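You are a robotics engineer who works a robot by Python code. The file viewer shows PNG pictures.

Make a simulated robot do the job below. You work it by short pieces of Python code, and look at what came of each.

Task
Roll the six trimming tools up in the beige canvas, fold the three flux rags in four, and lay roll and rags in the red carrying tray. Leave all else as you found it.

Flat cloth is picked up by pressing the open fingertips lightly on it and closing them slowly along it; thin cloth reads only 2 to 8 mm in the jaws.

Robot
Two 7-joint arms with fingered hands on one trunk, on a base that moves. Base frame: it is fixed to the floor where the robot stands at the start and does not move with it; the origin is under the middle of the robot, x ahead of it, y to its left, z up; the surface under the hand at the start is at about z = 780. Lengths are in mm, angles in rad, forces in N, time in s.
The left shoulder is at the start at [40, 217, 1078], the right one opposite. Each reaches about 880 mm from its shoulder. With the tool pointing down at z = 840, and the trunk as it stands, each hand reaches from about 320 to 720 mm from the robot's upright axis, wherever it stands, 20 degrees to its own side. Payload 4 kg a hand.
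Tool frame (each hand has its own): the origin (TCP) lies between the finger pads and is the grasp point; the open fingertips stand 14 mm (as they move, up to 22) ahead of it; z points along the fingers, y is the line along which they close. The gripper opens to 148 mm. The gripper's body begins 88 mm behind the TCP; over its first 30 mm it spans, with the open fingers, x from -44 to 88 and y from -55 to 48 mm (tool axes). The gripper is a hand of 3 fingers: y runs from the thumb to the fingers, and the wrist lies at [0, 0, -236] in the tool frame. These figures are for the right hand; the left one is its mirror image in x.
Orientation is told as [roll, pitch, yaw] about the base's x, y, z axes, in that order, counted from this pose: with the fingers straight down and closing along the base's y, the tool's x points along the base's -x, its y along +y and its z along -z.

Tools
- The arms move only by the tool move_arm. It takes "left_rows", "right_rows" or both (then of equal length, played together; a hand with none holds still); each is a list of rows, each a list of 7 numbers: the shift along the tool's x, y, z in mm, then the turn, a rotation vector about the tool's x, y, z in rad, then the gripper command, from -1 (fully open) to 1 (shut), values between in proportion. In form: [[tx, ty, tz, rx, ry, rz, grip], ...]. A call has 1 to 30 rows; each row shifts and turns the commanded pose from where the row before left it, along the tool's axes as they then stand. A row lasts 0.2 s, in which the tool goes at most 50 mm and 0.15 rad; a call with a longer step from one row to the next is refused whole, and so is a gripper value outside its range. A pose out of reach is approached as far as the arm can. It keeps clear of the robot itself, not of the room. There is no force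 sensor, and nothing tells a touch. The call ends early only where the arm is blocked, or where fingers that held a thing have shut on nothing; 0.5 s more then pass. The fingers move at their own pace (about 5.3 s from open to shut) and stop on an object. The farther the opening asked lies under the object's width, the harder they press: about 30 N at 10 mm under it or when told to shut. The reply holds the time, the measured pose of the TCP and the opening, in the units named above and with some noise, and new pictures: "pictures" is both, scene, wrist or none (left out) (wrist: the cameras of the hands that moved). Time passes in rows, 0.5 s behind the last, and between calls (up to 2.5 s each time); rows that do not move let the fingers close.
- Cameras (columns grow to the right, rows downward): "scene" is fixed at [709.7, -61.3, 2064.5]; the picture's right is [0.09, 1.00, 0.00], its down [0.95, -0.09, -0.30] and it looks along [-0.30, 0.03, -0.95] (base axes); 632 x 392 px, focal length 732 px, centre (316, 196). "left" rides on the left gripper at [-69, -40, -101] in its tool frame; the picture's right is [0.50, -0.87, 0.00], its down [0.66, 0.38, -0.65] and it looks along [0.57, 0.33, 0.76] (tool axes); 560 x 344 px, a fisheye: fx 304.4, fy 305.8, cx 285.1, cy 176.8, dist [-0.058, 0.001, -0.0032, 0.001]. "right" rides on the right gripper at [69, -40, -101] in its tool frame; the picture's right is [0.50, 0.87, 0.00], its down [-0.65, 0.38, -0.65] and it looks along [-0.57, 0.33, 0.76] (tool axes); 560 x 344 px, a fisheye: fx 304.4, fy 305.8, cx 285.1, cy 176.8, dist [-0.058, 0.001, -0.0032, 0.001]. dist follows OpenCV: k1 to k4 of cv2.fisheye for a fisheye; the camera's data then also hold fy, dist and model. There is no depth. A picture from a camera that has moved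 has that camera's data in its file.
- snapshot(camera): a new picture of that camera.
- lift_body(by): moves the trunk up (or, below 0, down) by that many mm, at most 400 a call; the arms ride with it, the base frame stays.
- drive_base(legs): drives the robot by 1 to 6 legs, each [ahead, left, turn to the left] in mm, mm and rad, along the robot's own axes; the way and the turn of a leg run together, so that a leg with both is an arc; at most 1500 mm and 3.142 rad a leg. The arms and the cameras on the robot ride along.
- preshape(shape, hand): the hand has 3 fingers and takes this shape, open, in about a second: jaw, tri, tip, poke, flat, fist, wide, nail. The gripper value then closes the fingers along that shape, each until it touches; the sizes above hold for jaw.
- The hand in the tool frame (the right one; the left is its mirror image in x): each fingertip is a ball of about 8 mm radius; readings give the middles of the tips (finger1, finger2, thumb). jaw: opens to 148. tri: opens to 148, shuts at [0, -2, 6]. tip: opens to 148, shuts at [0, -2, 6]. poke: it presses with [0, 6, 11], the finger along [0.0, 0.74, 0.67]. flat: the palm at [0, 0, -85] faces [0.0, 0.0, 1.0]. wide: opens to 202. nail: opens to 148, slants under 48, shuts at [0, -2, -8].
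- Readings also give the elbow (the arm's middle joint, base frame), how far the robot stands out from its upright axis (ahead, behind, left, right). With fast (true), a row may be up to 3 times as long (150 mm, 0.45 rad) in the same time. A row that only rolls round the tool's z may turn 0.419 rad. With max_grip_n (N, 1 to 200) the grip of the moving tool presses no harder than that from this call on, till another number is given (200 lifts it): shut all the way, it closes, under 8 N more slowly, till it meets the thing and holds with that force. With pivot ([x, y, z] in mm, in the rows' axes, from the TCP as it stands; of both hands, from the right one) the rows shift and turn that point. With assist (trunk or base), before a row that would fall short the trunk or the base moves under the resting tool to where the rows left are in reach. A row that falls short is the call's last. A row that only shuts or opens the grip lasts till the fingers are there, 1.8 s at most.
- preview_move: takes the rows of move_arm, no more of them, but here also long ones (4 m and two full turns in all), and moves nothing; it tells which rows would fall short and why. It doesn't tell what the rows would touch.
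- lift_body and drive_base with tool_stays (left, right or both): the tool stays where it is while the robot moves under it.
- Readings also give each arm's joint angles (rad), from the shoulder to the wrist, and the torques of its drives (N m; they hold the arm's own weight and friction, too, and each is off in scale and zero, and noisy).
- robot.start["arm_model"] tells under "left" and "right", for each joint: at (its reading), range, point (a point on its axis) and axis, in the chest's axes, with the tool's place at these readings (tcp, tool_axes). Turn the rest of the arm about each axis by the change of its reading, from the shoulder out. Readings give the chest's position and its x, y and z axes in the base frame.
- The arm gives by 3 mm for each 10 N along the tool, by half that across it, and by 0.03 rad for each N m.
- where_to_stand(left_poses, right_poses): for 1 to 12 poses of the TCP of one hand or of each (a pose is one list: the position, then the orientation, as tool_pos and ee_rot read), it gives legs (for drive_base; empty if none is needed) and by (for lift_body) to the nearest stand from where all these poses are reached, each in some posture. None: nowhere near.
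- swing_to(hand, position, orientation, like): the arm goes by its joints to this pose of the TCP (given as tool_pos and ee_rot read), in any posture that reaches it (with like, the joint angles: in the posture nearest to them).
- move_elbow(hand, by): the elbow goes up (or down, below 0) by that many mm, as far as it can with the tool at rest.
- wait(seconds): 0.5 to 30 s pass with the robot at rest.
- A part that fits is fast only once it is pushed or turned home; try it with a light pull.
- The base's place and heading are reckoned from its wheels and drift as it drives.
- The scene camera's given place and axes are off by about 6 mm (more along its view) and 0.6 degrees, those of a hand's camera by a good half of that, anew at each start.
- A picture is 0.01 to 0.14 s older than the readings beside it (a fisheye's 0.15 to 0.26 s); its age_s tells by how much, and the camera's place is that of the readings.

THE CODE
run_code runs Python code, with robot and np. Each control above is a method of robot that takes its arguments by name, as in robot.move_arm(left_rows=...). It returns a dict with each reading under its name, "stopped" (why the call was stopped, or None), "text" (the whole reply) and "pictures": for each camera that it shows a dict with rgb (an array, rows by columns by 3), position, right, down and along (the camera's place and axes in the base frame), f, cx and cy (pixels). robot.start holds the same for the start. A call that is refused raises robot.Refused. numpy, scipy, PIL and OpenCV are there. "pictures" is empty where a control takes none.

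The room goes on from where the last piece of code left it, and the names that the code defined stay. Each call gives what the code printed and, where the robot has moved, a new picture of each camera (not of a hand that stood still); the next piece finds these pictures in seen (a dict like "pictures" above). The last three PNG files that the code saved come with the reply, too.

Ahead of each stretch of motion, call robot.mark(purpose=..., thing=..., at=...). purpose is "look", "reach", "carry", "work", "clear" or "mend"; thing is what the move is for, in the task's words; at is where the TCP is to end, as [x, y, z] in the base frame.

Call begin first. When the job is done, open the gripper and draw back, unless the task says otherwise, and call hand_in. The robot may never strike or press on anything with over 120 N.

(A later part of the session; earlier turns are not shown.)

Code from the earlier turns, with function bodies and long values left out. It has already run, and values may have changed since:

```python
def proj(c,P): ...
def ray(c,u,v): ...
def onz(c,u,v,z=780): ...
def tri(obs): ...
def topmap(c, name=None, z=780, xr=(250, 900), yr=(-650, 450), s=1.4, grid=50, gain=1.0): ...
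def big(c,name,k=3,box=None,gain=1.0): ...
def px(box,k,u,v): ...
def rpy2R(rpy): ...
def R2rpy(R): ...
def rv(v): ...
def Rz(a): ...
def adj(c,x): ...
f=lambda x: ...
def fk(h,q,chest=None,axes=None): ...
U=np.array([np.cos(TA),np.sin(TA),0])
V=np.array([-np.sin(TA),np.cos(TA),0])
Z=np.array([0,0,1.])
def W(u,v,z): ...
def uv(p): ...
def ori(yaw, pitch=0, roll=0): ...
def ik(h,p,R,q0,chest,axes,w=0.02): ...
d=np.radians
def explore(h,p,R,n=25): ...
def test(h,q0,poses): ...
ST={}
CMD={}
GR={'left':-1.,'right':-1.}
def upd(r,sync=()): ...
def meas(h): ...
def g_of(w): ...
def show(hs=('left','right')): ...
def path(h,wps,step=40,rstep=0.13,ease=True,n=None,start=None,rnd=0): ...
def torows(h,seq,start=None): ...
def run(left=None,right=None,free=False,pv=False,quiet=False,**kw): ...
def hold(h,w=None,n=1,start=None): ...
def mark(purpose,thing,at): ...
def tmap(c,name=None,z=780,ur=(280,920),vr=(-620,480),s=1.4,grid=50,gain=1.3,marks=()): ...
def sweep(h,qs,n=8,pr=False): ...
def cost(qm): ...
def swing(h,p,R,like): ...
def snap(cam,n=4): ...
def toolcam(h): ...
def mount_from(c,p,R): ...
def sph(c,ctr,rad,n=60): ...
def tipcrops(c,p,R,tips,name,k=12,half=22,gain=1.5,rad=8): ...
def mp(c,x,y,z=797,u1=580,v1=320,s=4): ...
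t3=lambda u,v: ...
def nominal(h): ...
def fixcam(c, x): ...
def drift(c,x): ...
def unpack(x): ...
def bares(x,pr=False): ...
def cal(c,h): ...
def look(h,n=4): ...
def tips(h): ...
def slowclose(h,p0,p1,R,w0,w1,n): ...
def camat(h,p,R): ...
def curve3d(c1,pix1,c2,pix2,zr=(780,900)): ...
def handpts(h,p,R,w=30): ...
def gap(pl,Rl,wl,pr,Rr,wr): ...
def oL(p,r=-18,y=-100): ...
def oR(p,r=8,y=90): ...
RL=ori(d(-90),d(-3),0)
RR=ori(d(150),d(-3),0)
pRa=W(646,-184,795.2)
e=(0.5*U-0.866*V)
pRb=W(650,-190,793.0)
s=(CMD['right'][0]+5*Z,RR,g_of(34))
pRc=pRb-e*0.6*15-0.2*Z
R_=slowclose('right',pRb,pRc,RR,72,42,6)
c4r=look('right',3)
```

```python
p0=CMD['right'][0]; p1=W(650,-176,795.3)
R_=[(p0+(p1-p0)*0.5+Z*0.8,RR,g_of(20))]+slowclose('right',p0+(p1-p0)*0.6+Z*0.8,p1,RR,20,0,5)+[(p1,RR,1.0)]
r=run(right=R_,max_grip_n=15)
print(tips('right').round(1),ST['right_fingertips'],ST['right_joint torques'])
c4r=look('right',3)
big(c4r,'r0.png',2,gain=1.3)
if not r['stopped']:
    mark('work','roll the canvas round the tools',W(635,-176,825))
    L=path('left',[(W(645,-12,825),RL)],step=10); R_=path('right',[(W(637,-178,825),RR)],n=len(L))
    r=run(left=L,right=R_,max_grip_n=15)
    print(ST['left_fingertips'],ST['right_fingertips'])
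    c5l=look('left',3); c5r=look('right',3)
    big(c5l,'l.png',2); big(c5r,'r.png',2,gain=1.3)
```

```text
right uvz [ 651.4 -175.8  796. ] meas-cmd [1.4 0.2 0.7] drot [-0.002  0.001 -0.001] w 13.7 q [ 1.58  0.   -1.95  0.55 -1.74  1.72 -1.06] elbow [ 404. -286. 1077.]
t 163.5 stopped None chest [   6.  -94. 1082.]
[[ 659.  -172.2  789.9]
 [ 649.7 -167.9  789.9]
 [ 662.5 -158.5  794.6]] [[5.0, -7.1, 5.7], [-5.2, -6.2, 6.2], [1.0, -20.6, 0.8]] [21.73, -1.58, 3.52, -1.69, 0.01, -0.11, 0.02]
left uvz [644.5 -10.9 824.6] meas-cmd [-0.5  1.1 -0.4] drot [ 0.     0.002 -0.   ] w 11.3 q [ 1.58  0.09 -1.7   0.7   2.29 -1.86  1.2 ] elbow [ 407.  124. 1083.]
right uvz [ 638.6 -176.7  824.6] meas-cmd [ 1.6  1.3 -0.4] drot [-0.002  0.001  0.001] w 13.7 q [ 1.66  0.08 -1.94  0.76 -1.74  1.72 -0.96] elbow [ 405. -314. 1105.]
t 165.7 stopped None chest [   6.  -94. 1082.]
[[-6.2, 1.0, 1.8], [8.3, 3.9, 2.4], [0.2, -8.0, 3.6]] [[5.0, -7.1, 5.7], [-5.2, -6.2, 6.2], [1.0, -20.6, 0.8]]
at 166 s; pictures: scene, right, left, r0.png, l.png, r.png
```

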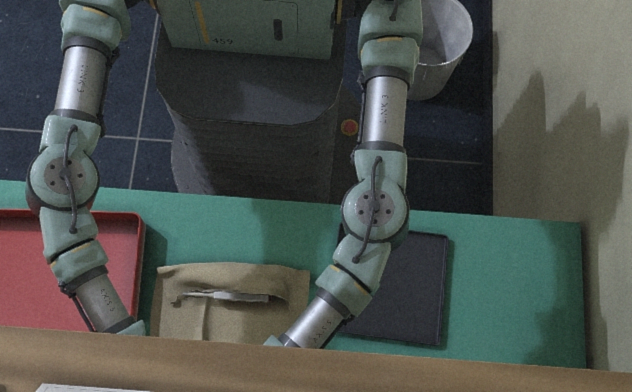

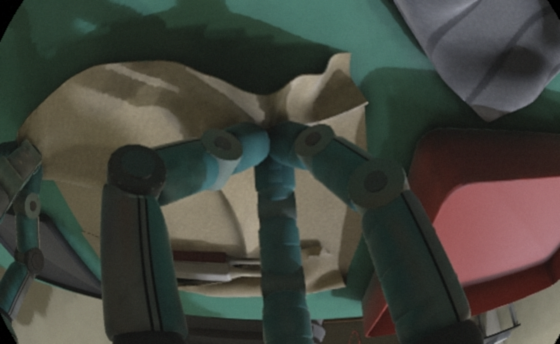

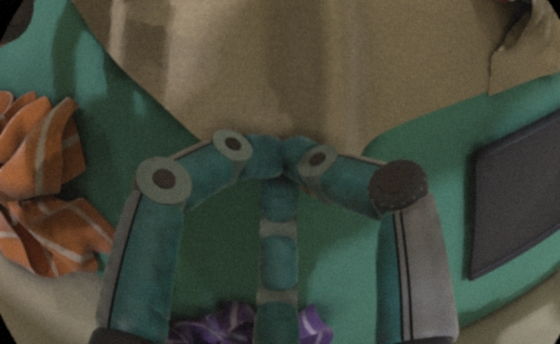

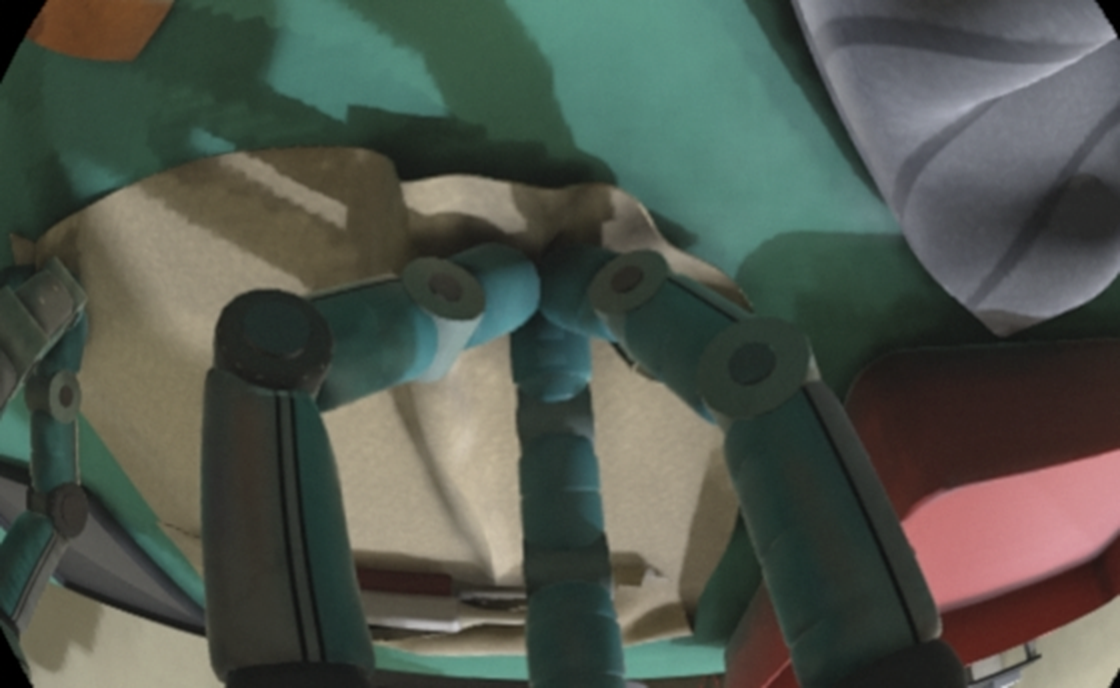

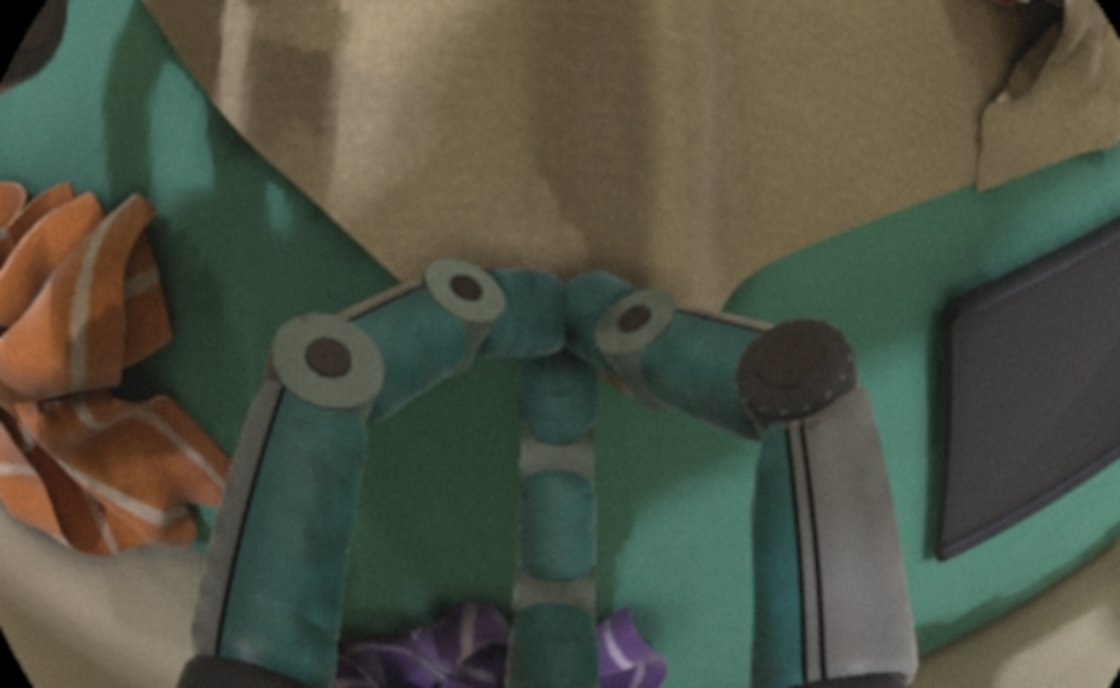

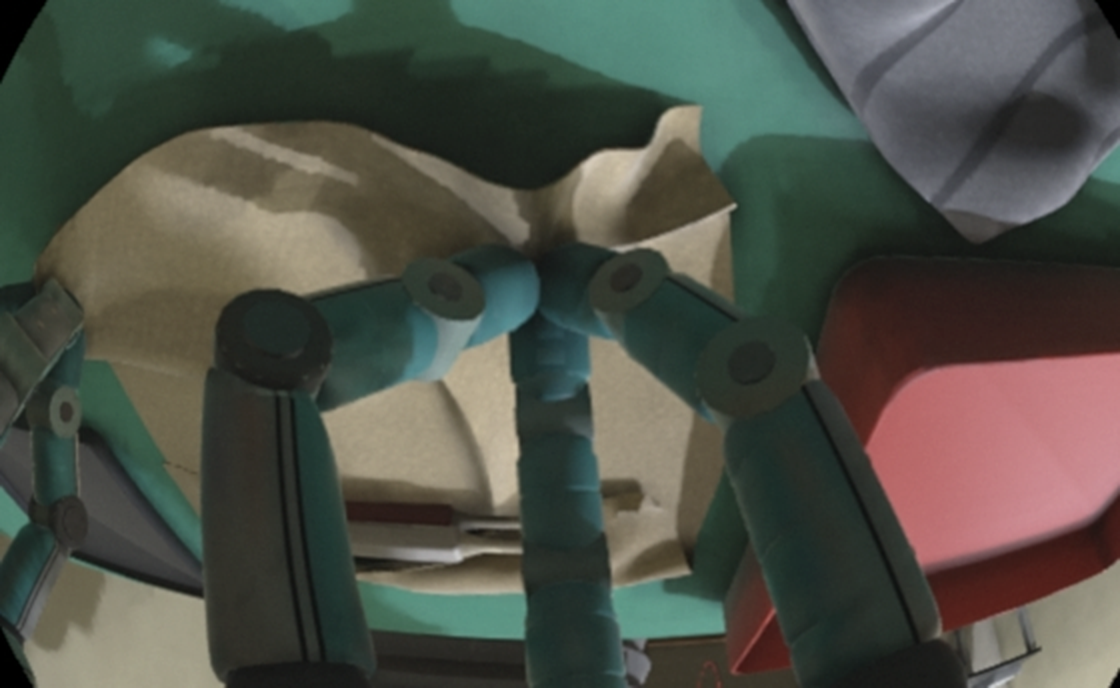

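```python
cs=look('scene',4)
tmap(cs,'s.png',z=795,ur=(380,600),vr=(-300,120),s=3,gain=1.5)
def arc(u0=499,Lc=154,h=26):
    P=[]
    for a in(30,50,70,90): P.append((u0+Lc*np.cos(d(a)),782+Lc*np.sin(d(a))))
    for a in(112,134,156,172): P.append((u0+(Lc-h)*np.cos(d(a)),782+h+(Lc-h)*np.sin(d(a))))
    return P
A=arc(); print(np.round(A))
fr=np.linspace(0,1,len(A))
wl=[(W(u,-8+14*min(1,2*f),z+11),RL) for (u,z),f in zip(A,fr)]
wr=[(W(u-6,-182-10*min(1,2*f),z+11),RR) for (u,z),f in zip(A,fr)]
L=path('left',wl,n=17,rnd=0.4); R_=path('right',wr,n=17,rnd=0.4)
run(left=L,right=R_,pv=True)
CH=np.array(ST['chest position'],float)
test('left',ST['left_joint angles'],[(str(i),)+w for i,w in enumerate(wl)])
test('right',ST['right_joint angles'],[(str(i),)+w for i,w in enumerate(wr)])
```

```text
[[632. 859.]
 [598. 900.]
 [552. 927.]
 [499. 936.]
 [451. 927.]
 [410. 900.]
 [382. 860.]
 [372. 826.]]
17 rows; every row is in reach
left fingertips at the last pose, as now bent (base frame): [[368.0, -60.0, 835.0], [373.0, -46.0, 834.0], [360.0, -52.0, 835.0]]
right fingertips at the last pose, as now bent (base frame): [[340.0, -245.0, 830.0], [332.0, -239.0, 830.0], [344.0, -232.0, 835.0]]
0                      [ 1.65  0.13 -1.7   0.79  2.37 -1.93  1.28] err 0.0 0.0 elbow [ 407.  139. 1109.] wrist [ 645.   -8. 1105.]
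1                      [ 1.75  0.24 -1.73  1.07  2.45 -1.94  1.45] err 0.0 0.0 elbow [ 399.  179. 1144.] wrist [ 610.   -4. 1146.]
2                      [ 1.84  0.34 -1.75  1.34  2.5  -1.91  1.6 ] err 0.0 0.0 elbow [ 385.  215. 1173.] wrist [ 564.    0. 1173.]
3                      [ 1.9   0.42 -1.77  1.6   2.51 -1.86  1.73] err 0.0 0.0 elbow [ 370.  245. 1190.] wrist [ 511.    4. 1182.]
4                      [ 1.92  0.48 -1.77  1.82  2.47 -1.78  1.85] err 0.0 0.0 elbow [ 361.  265. 1194.] wrist [ 463.    6. 1173.]
5                      [ 1.9   0.51 -1.78  2.01  2.38 -1.7   1.96] err 0.0 0.0 elbow [ 360.  276. 1183.] wrist [ 422.    6. 1146.]
6                      [ 1.82  0.52 -1.8   2.13  2.25 -1.64  2.05] err 0.0 0.0 elbow [ 365.  279. 1158.] wrist [ 394.    6. 1106.]
7                      [ 1.75  0.52 -1.83  2.17  2.13 -1.61  2.09] err 0.0 0.0 elbow [ 370.  278. 1133.] wrist [ 385.    6. 1072.]
0                      [ 1.74  0.12 -1.94  0.84 -1.73  1.77 -0.94] err 0.0 0.0 elbow [ 403. -329. 1134.] wrist [ 639. -182. 1105.]
1                      [ 1.84  0.23 -1.91  1.1  -1.73  1.79 -0.81] err 0.0 0.0 elbow [ 392. -365. 1169.] wrist [ 604. -185. 1146.]
2                      [ 1.91  0.32 -1.87  1.37 -1.73  1.8  -0.64] err 0.0 0.0 elbow [ 378. -400. 1194.] wrist [ 558. -188. 1173.]
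3                      [ 1.95  0.41 -1.83  1.62 -1.74  1.79 -0.47] err 0.0 0.0 elbow [ 364. -431. 1204.] wrist [ 505. -190. 1182.]
4                      [ 1.94  0.47 -1.79  1.84 -1.75  1.75 -0.29] err 0.0 0.0 elbow [ 357. -452. 1200.] wrist [ 457. -192. 1173.]
5                      [ 1.89  0.51 -1.77  2.02 -1.8   1.7  -0.11] err 0.0 0.0 elbow [ 358. -463. 1183.] wrist [ 416. -192. 1146.]
6                      [ 1.81  0.52 -1.79  2.14 -1.88  1.64  0.04] err 0.0 0.0 elbow [ 363. -466. 1157.] wrist [ 388. -192. 1106.]
7                      [ 1.75  0.51 -1.83  2.18 -1.96  1.6   0.11] err 0.0 0.0 elbow [ 368. -464. 1134.] wrist [ 379. -192. 1072.]
at 166 s; pictures: scene, s.png
```

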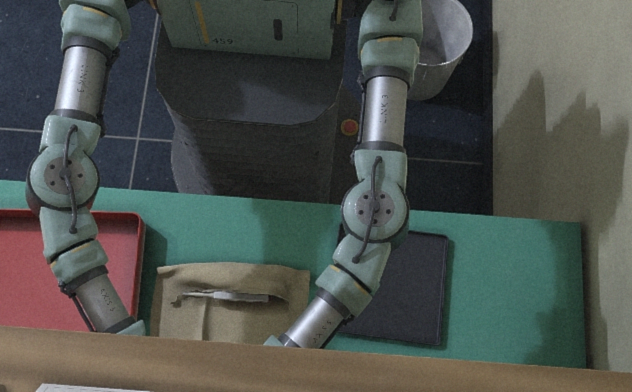

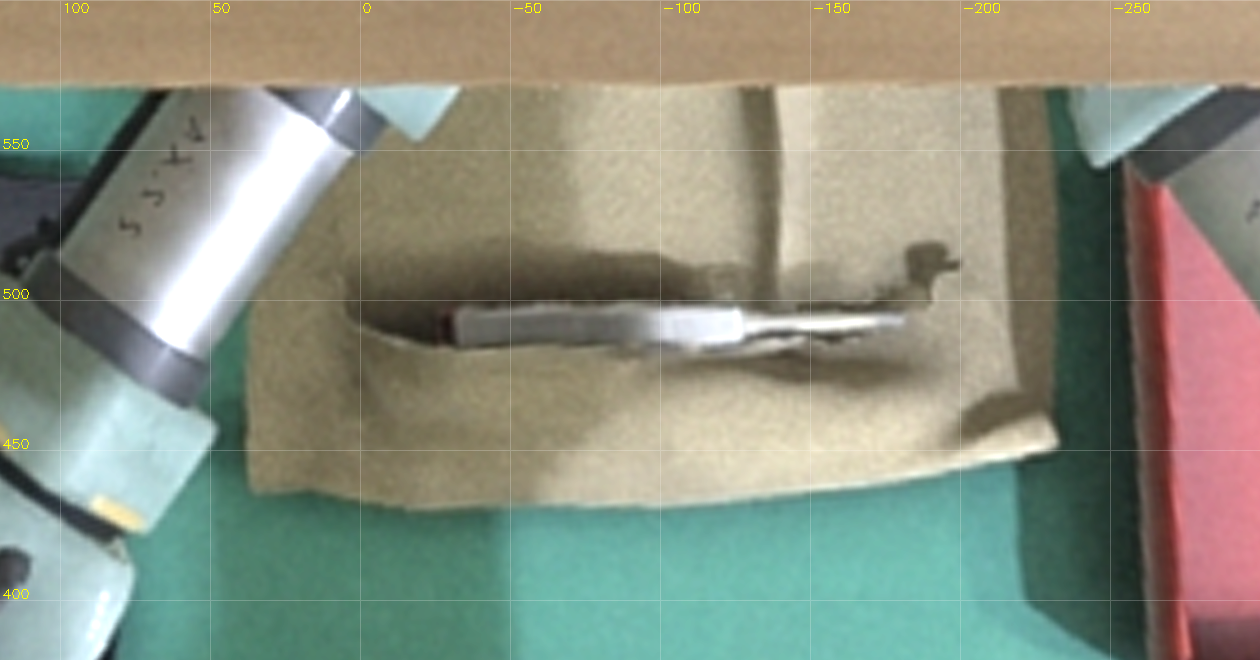

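```python
pit=[12,20,20,14,7,1,-3,-4]
wl=[];wr=[]
for (u,z),f,p in zip(A,fr,pit):
    Rl=ori(d(-90),d(p),0); Rr=ori(d(150),d(p),0)
    wl.append((W(u,-8+14*min(1,2*f),z)-Rl@np.array([0,0,11.]),Rl))
    wr.append((W(u,-171-12*min(1,2*f),z)-Rr@np.array([0,-13,11.]),Rr))
L=path('left',wl,n=19,rnd=0.4,step=30,rstep=0.2); R_=path('right',wr,n=19,rnd=0.4,step=30,rstep=0.2)
mark('work','roll the canvas round the tools',wr[-1][0])
r=run(left=L,right=R_,max_grip_n=15)
print(ST['left_fingertips'],ST['right_fingertips'])
cl=look('left',3); cr=look('right',3); cs=look('scene',3)
big(cl,'l.png',2); big(cr,'r.png',2,gain=1.3); tmap(cs,'s.png',z=795,ur=(300,600),vr=(-300,120),s=3,gain=1.5)
```

```text
STOPPED stopped in row 8 (right hand): the held thing left the tool; the commanded pose is now the measured one clock: 167.8
left_tool_pos: [544.9, -88.5, 932.6]
left_ee_rot: [0.342, -0.002, -1.733]
left_grip_width: 11.2
left_shape: jaw
left_fingertips: [[-6.2, 1.0, 1.8], [8.3, 3.9, 2.4], [0.2, -8.0, 3.6]]
left_joint angles: [1.892, 0.466, -1.782, 1.806, 1.981, -1.625, 1.841]
left_joint torques: [18.01, 0.01, 6.97, -2.18, -0.07, -0.03, -0.08]
left_elbow: [402.0, 197.0, 1184.0]
right_tool_pos: [508.9, -273.7, 930.8]
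right_ee_rot: [-0.175, 0.299, 2.426]
right_grip_width: 0.2
right_shape: jaw
right_fingertips: [[6.4, 2.3, 7.4], [-6.5, 2.3, 8.0], [0.1, -11.4, 5.9]]
right_joint angles: [1.96, 0.442, -1.88, 1
left uvz [5.520e+02 5.000e-01 9.326e+02] meas-cmd [179.   -5.5  95.8] drot [-0.068 -0.406  0.   ] w 11.2 q [ 1.89  0.47 -1.78  1.81  1.98 -1.62  1.84] elbow [ 365.  259. 1184.]
right uvz [ 546.4 -188.   930.8] meas-cmd [179.9   6.2  93.6] drot [-0.071 -0.409 -0.003] w 0.2 q [ 1.96  0.44 -1.88  1.83 -2.06  1.52 -0.11] elbow [ 359. -442. 1205.]
t 167.8 stopped stopped in row 8 (right hand): the held thing left the tool; the commanded pose is now the measured one chest [   5.  -94. 1082.]
[[-6.2, 1.0, 1.8], [8.3, 3.9, 2.4], [0.2, -8.0, 3.6]] [[6.4, 2.3, 7.4], [-6.5, 2.3, 8.0], [0.1, -11.4, 5.9]]
at 168 s; pictures: scene, right, left, l.png, r.png, s.png
```

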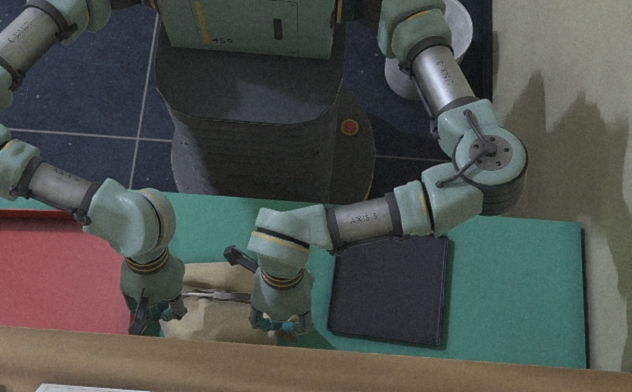

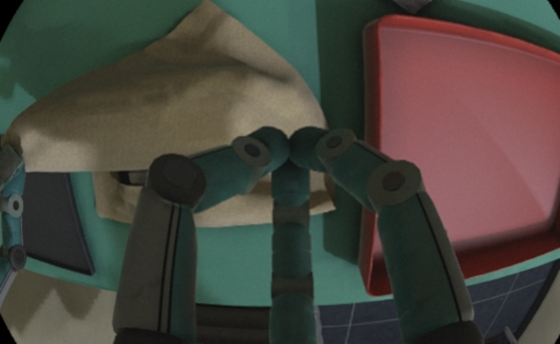

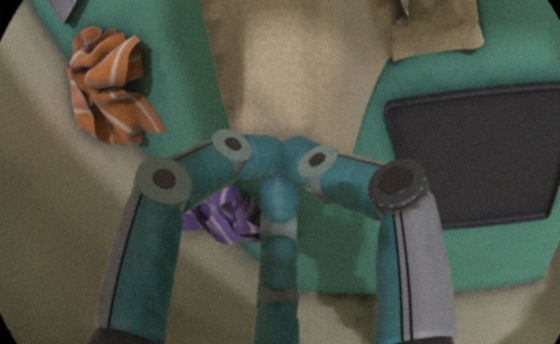

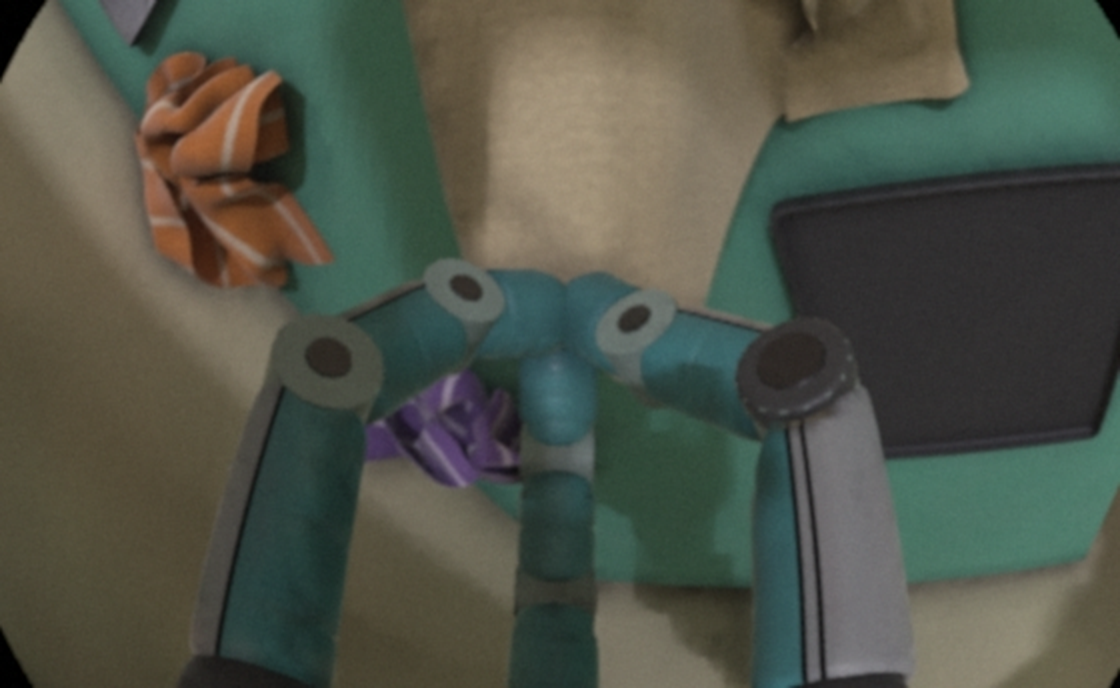

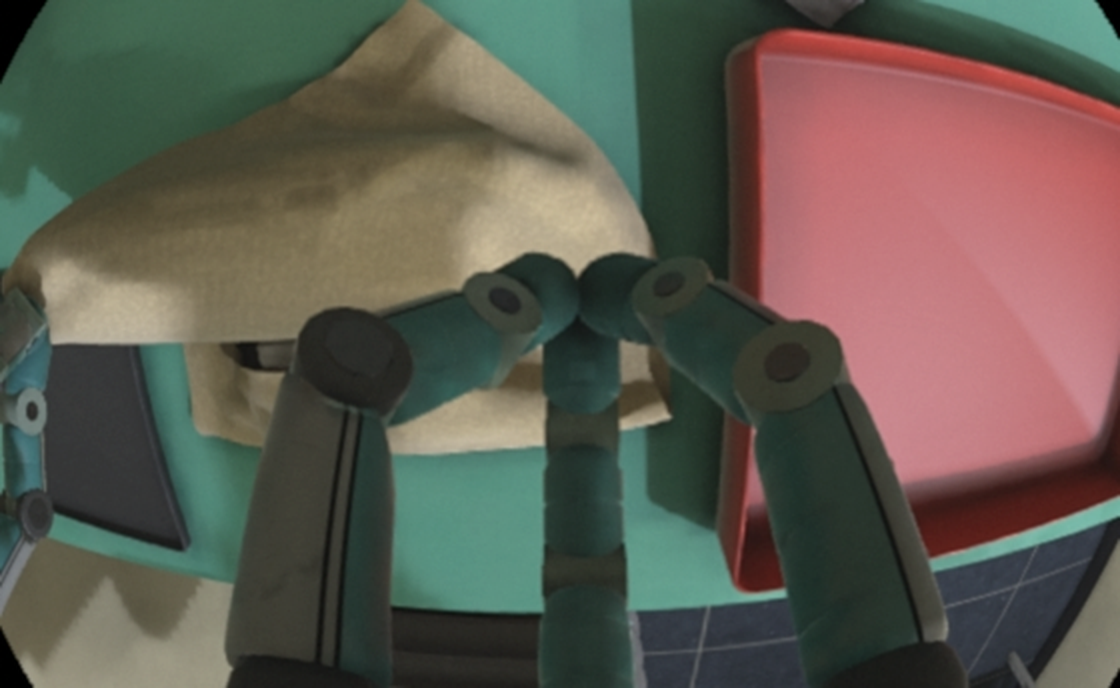

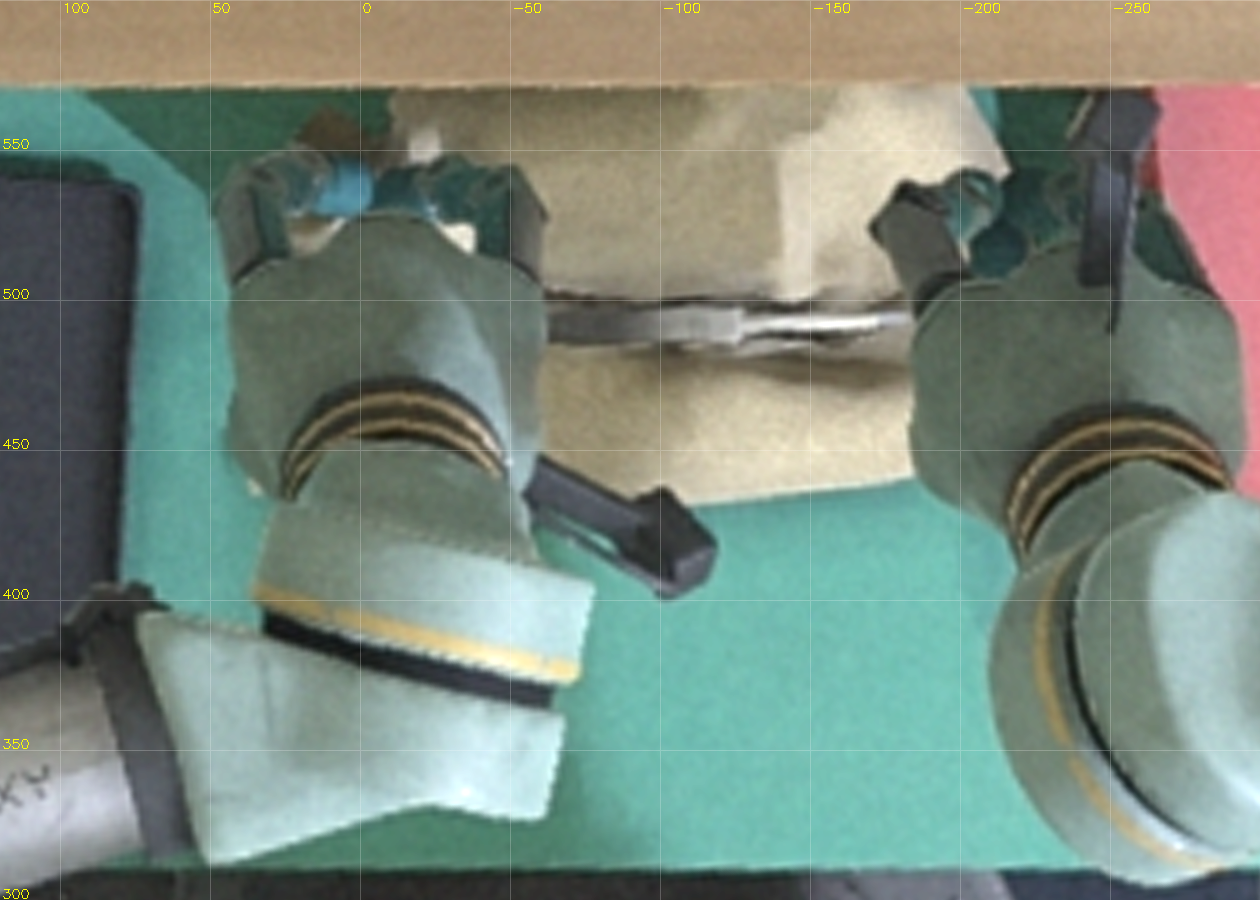

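```python
hr=np.array([(30,242),(60,205),(130,165),(210,130),(290,98),(340,65),(380,28),(412,2)])/2-0.25
hl=np.array([(462,255),(440,190),(425,120),(412,50),(403,0)])/2-0.25
print(curve3d(cr,hr,cl,hl,(780,940)).round(1))
for q in [(412,2),(340,65),(290,98),(520,90),(580,130),(630,195),(655,250),(670,418)]:
    print(q,[uv(onz(cr,q[0]/2,q[1]/2,z)).round(0)[:2] for z in(782,800,820)])
print(uv(cr['position']),uv(cl['position']))
big(cr,'r.png',4,box=(100,0,400,180),gain=1.6)
tmap(cr,'m.png',z=782,ur=(400,720),vr=(-300,120),s=2.5,gain=1.6)
```

```text
[[ 5.783e+02 -1.090e+01  9.245e+02  2.230e+01]
 [ 5.870e+02 -1.080e+01  9.065e+02  2.200e+00]
 [ 5.944e+02 -3.110e+01  8.845e+02  4.000e-01]
 [ 6.014e+02 -5.330e+01  8.595e+02  2.000e-01]
 [ 6.098e+02 -7.590e+01  8.330e+02  4.000e-01]
 [ 6.240e+02 -8.640e+01  8.035e+02  7.400e+00]
 [ 6.430e+02 -9.750e+01  7.800e+02  1.460e+01]
 [ 6.543e+02 -1.128e+02  7.800e+02  2.940e+01]]
(412, 2) [array([ 653., -114.]), array([ 649., -118.]), array([ 645., -123.])]
(340, 65) [array([627., -78.]), array([624., -85.]), array([621., -93.])]
(290, 98) [array([614., -51.]), array([613., -60.]), array([611., -70.])]
(520, 90) [array([ 607., -163.]), array([ 606., -164.]), array([ 605., -166.])]
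(580, 130) [array([ 588., -189.]), array([ 589., -189.]), array([ 589., -188.])]
(630, 195) [array([ 559., -211.]), array([ 561., -210.]), array([ 563., -207.])]
(655, 250) [array([ 534., -223.]), array([ 537., -221.]), array([ 542., -218.])]
(670, 418) [array([ 448., -235.]), array([ 457., -231.]), array([ 468., -228.])]
[ 589.25463056 -183.12256606 1053.99408326] [ 477.82861694  -69.07353698 1012.31678311]
at 168 s; pictures: r.png, m.png
```

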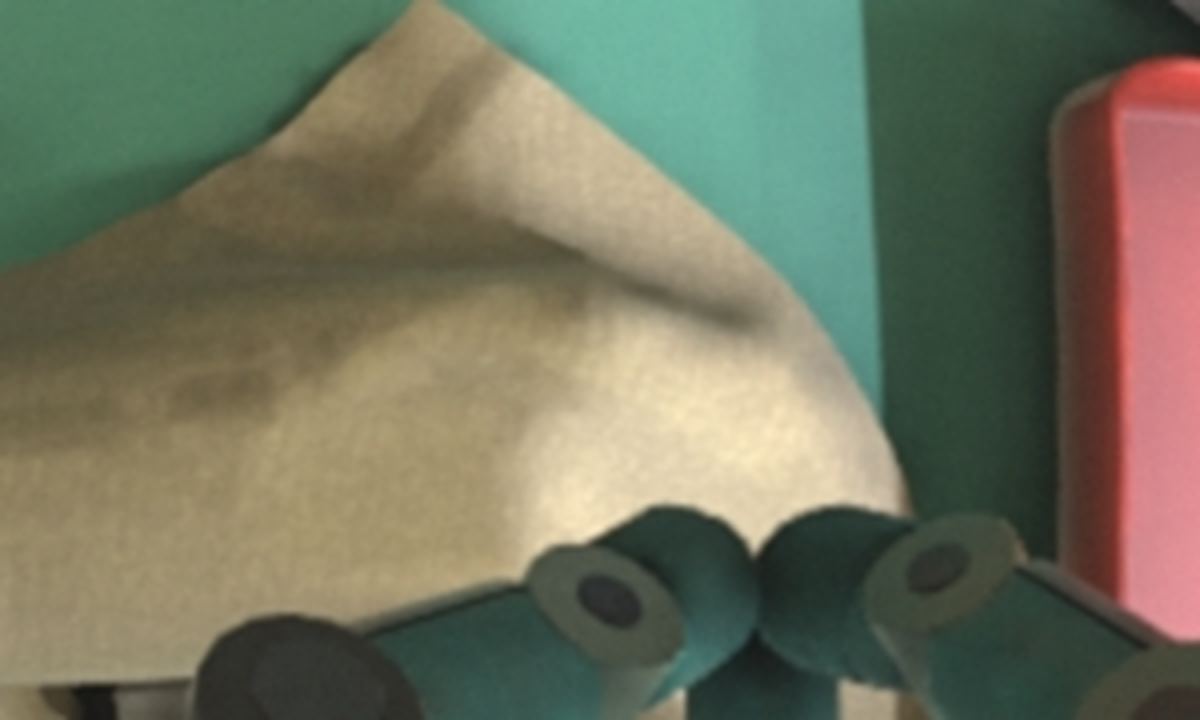

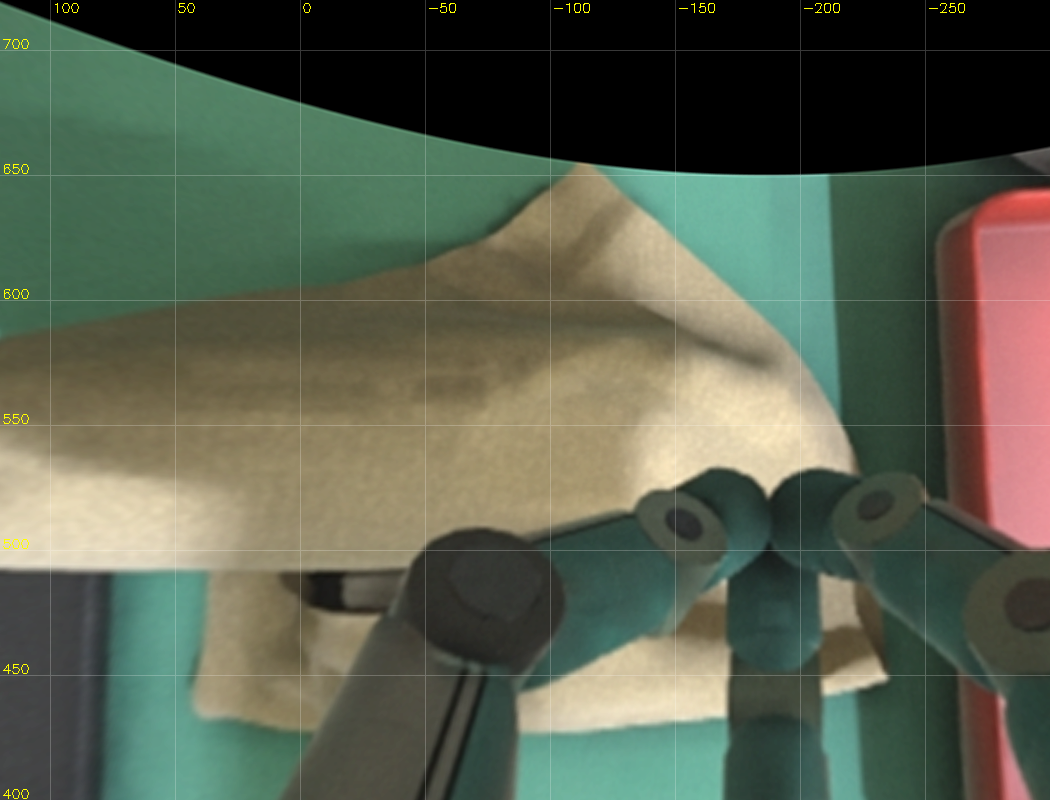

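```python
GR['right']=1.0; GR['left']=1.0
RR=ori(d(160),0,d(3)); p=W(622,-116,848)
print(gap(*CMD['left'],0,p,RR,50))
mark('mend','far right corner of the canvas',p)
R_=path('right',[(W(590,-150,895),ori(d(155),d(10),d(2)),50),(p,RR,50)],step=22,rnd=0.5)
r=run(right=R_,max_grip_n=15)
cr0=cr
cr=look('right',3); cl=look('left',3)
big(cr,'r.png',2,gain=1.4); print(tips('right').round(1))
```

```text
(np.float64(49.8), (np.int64(10), np.int64(22)))
right uvz [ 622.5 -115.1  847.9] meas-cmd [ 0.5  0.9 -0.1] drot [ 0.002 -0.002  0.003] w 48.8 q [ 1.71  0.06 -1.9   0.91 -1.72  1.63 -0.92] elbow [ 403. -305. 1123.]
t 170.5 stopped None chest [   6.  -93. 1082.]
[[ 643.8 -140.   840.8]
 [ 589.3 -120.2  841.4]
 [ 633.6  -83.9  842.8]]
at 171 s; pictures: scene, right, r.png
```

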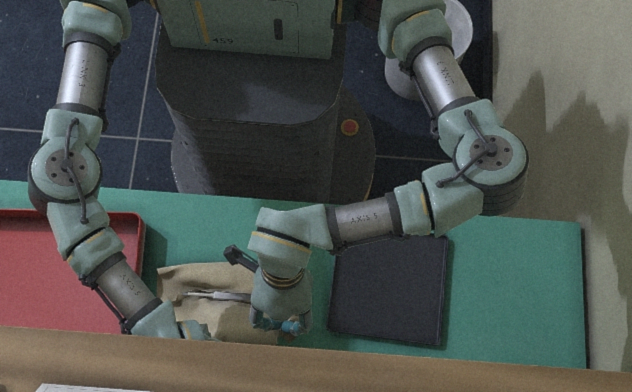

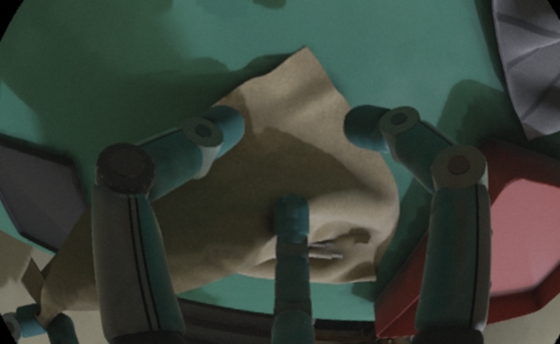

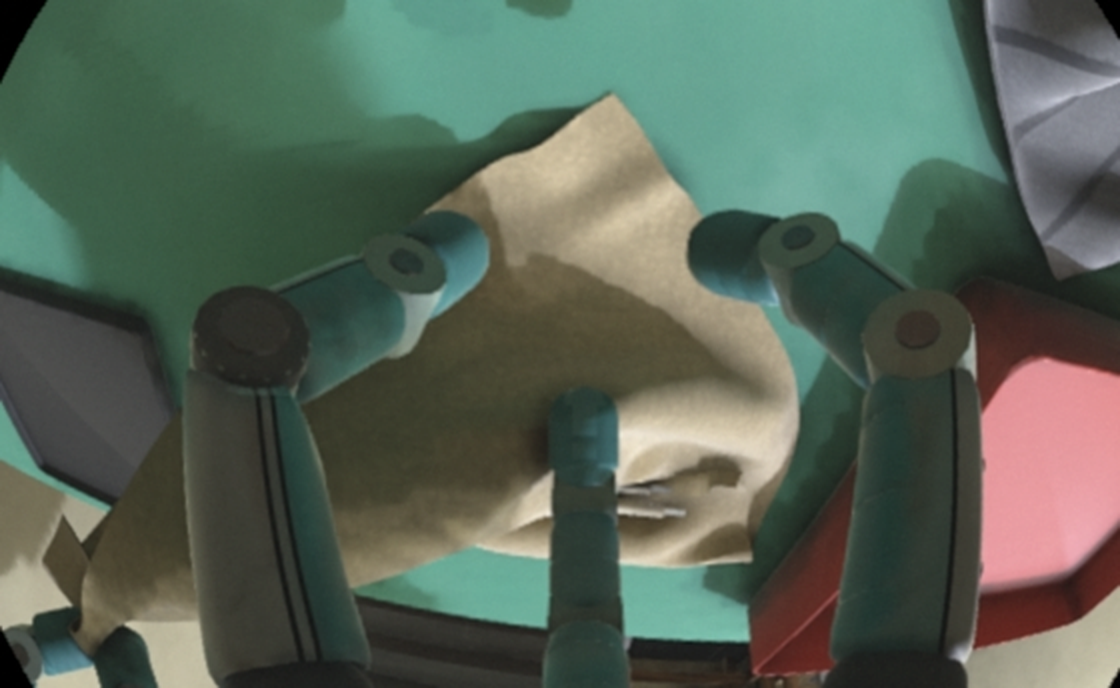

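```python
h1=np.array([(612,93),(575,118),(535,147),(495,161),(460,187),(425,212)])/2-0.25
h0=np.array([(30,242),(60,205),(130,165),(210,130),(290,98),(340,65),(380,28),(412,-2)])/2-0.25
print(curve3d(cr,h1,cr0,h0,(780,900)).round(1))
p,err=tri([(cr,306,46.3),(cr0,206.5,-1)]); print(uv(p),err)
s1=np.array([(640,130),(665,170),(690,197),(760,310),(785,350),(798,400),(790,455)])/2-0.25
s0=np.array([(412,-2),(465,35),(520,80),(580,125),(625,185),(650,235),(655,260)])/2-0.25
print(curve3d(cr,s1,cr0,s0,(780,900)).round(1))
print(uv(cr['position']))
tmap(cr,'m.png',z=785,ur=(500,700),vr=(-240,0),s=4,gain=1.5,grid=20)
```

```text
[[ 6.562e+02 -1.132e+02  7.810e+02  2.000e-01]
 [ 6.472e+02 -1.043e+02  7.835e+02  1.000e-01]
 [ 6.374e+02 -9.460e+01  7.870e+02  2.000e-01]
 [ 6.299e+02 -8.340e+01  7.845e+02  2.000e-01]
 [ 6.225e+02 -7.470e+01  7.905e+02  3.000e-01]
 [ 6.163e+02 -6.620e+01  7.975e+02  3.000e-01]]
[ 655.9502467  -113.44722575  780.00877676] [0.04915599234451369, 0.04915599234445706]
[[ 6.473e+02 -1.232e+02  7.830e+02  2.000e-01]
 [ 6.400e+02 -1.317e+02  7.920e+02  2.000e-01]
 [ 6.302e+02 -1.427e+02  7.845e+02  2.000e-01]
 [ 6.030e+02 -1.732e+02  7.965e+02  2.000e-01]
 [ 5.934e+02 -1.851e+02  8.020e+02  2.000e-01]
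 [ 5.943e+02 -1.834e+02  8.265e+02  0.000e+00]
 [ 6.070e+02 -1.669e+02  8.610e+02  3.000e-01]]
[ 702.19301055 -101.84638486  950.70727511]
at 171 s; pictures: m.png
```

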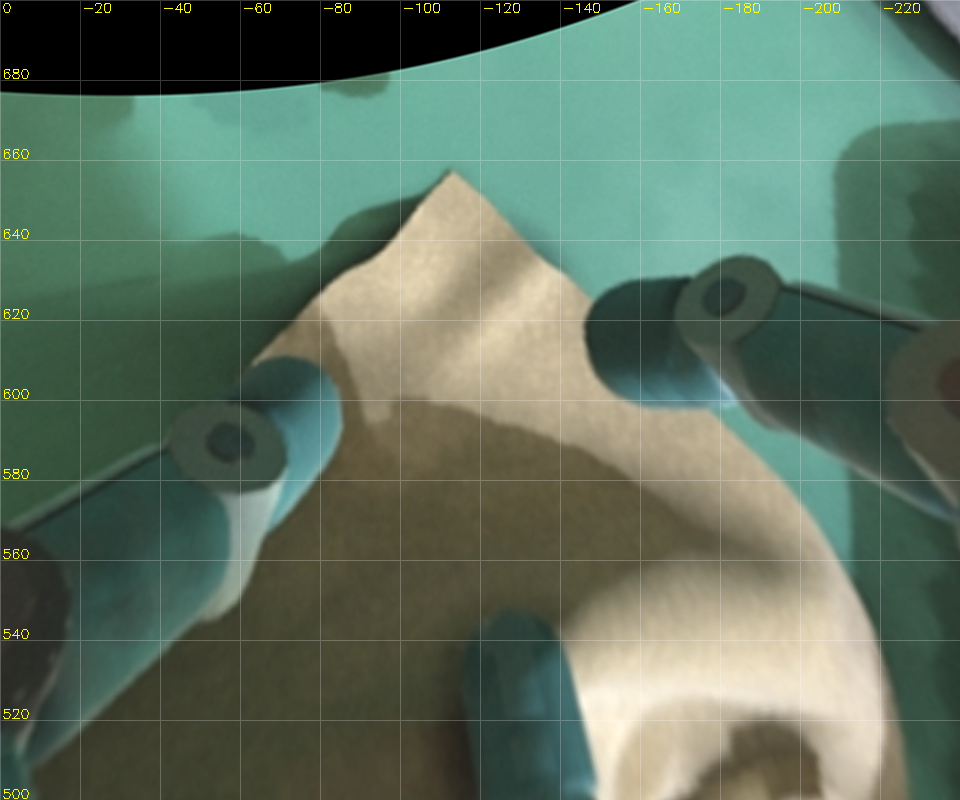

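```python
def dirv(a): return np.cos(d(a))*U+np.sin(d(a))*V
RR=ori(d(112),0,0); e=dirv(22); w0=54; r0=w0/2+8
pc=W(643,-113,0)-e*r0
print(uv(pc),gap(*CMD['left'],0,pc+800*Z,RR,w0))
mark('mend','far right corner of the canvas',pc+794*Z)
R_=path('right',[(pc+812*Z,RR,w0)],step=14)
R_+=[(pc+802*Z,RR,g_of(w0)),(pc+796.5*Z,RR,g_of(w0)),(pc+793.4*Z,RR,g_of(w0))]
r=run(right=R_,max_grip_n=20)
print(tips('right').round(1),ST['right_fingertips'],ST['right_joint torques'])
cr=look('right',3); big(cr,'r0.png',2,gain=1.4)
p1=pc-e*6.5+793.4*Z
r=run(right=slowclose('right',pc+793.4*Z,p1,RR,w0,28,6),max_grip_n=20)
print(tips('right').round(1),ST['right_fingertips'],ST['right_joint torques'])
cr=look('right',3); big(cr,'r.png',2,gain=1.4)
```

```text
[ 610.54856509 -126.11123077    0.        ] (np.float64(43.2), (np.int64(11), np.int64(24)))
right uvz [ 611.  -125.5  796. ] meas-cmd [0.5 0.6 2.6] drot [ 0.002 -0.002 -0.002] w 52.9 q [ 1.63  0.08 -1.91  0.98 -1.8   1.58  0.01] elbow [ 406. -312. 1095.]
t 173.0 stopped None chest [   5.  -93. 1082.]
[[ 606.  -160.3  789.4]
 [ 582.9 -104.3  790.2]
 [ 642.8 -112.7  790.2]] [[30.4, 17.7, 6.5], [-30.1, 18.2, 5.8], [0.0, -34.2, 5.9]] [20.25, -0.92, 5.42, -1.61, -0.32, -0.2, -0.01]
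right uvz [ 605.2 -128.   795.1] meas-cmd [0.6 0.6 1.7] drot [ 0.001 -0.005 -0.001] w 28.3 q [ 1.63  0.1  -1.91  1.03 -1.81  1.57  0.04] elbow [ 405. -320. 1096.]
t 175.1 stopped None chest [   5.  -93. 1082.]
[[ 602.2 -147.2  789.8]
 [ 590.  -114.8  790.5]
 [ 625.2 -120.4  789.8]] [[16.7, 10.0, 5.3], [-17.9, 9.2, 4.6], [0.5, -21.4, 5.4]] [20.76, -0.64, 5.21, -0.89, -0.24, 0.07, 0.07]
at 175 s; pictures: scene, right, r0.png, r.png
```

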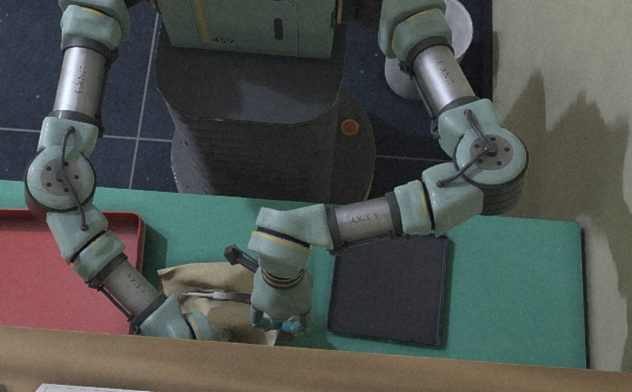

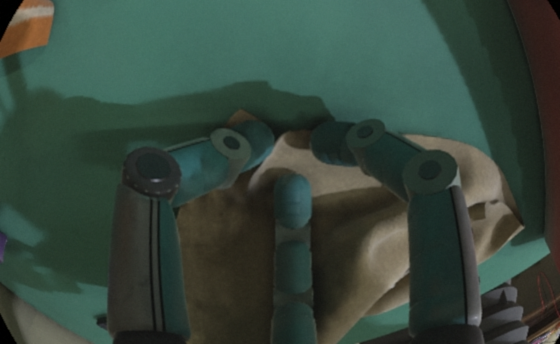

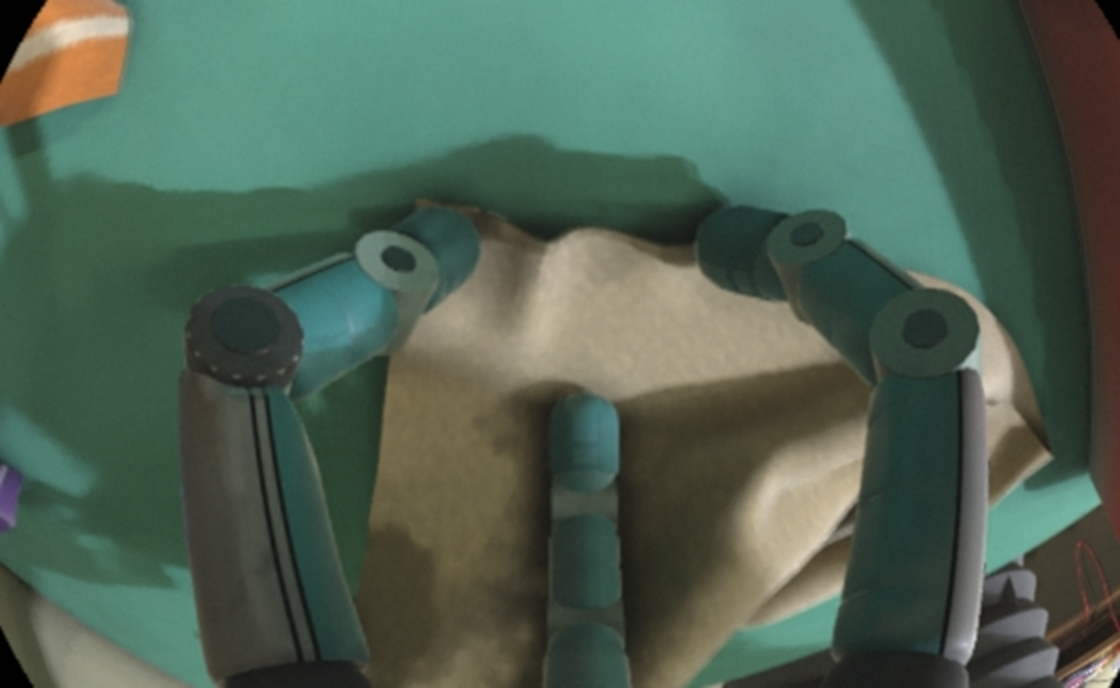

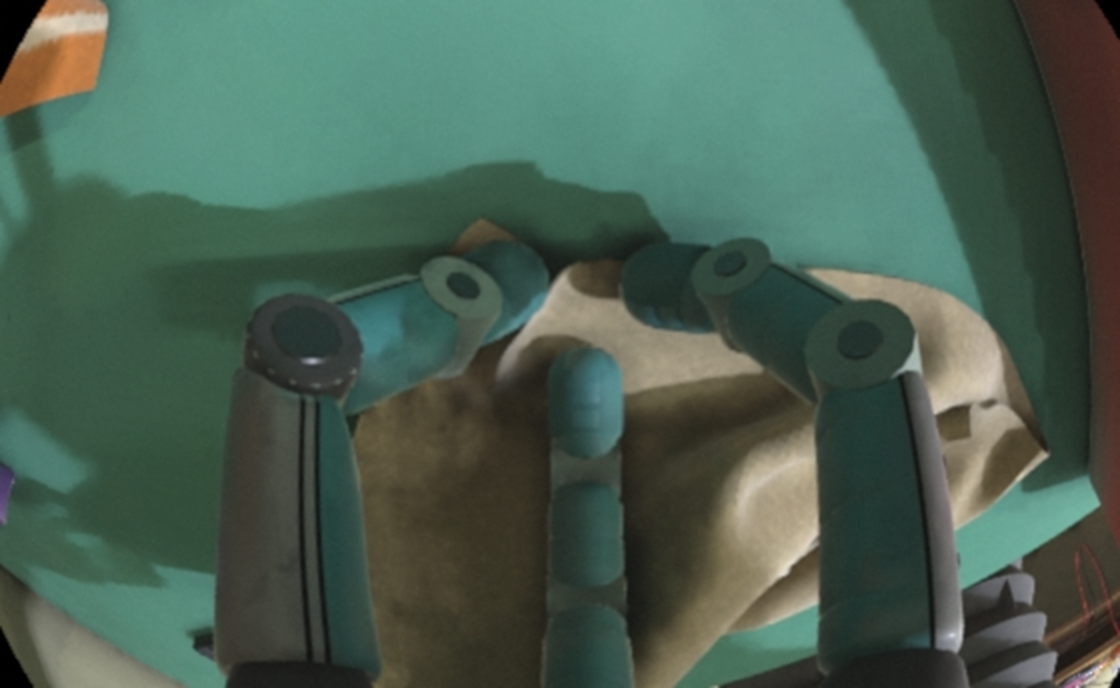

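```python
p2=p1-e*4+0.4*Z
r=run(right=slowclose('right',p1,p2,RR,28,0,6)+[(p2,RR,1.0)],max_grip_n=25)
print(tips('right').round(1),ST['right_fingertips'],ST['right_joint torques'])
cr=look('right',3); big(cr,'r0.png',2,gain=1.4)
if not r['stopped']:
    r=run(right=path('right',[(W(598,-150,830),RR)],step=12),max_grip_n=25)
    print(ST['right_fingertips'])
    cr=look('right',3); big(cr,'r.png',2,gain=1.4)
```

```text
right uvz [ 601.8 -129.5  793.6] meas-cmd [ 1.   0.5 -0.2] drot [ 0.001 -0.003 -0.001] w 12.4 q [ 1.63  0.11 -1.91  1.06 -1.82  1.56  0.06] elbow [ 405. -324. 1096.]
t 177.4 stopped None chest [   6.  -93. 1082.]
[[ 600.3 -136.5  791.4]
 [ 596.3 -126.4  791.4]
 [ 610.6 -126.4  791. ]] [[5.9, 4.0, 2.2], [-5.0, 3.9, 2.2], [0.4, -9.4, 2.6]] [21.51, -1.02, 6.13, -0.93, -0.27, 0.08, 0.02]
right uvz [ 598.4 -149.7  829.9] meas-cmd [ 0.4  0.3 -0.1] drot [ 0.    -0.002 -0.001] w 12.4 q [ 1.7   0.18 -1.9   1.14 -1.8   1.61  0.05] elbow [ 401. -347. 1122.]
t 179.3 stopped None chest [   6.  -93. 1082.]
[[5.9, 4.0, 2.2], [-5.0, 3.9, 2.2], [0.4, -9.4, 2.6]]
at 179 s; pictures: scene, right, r0.png, r.png
```

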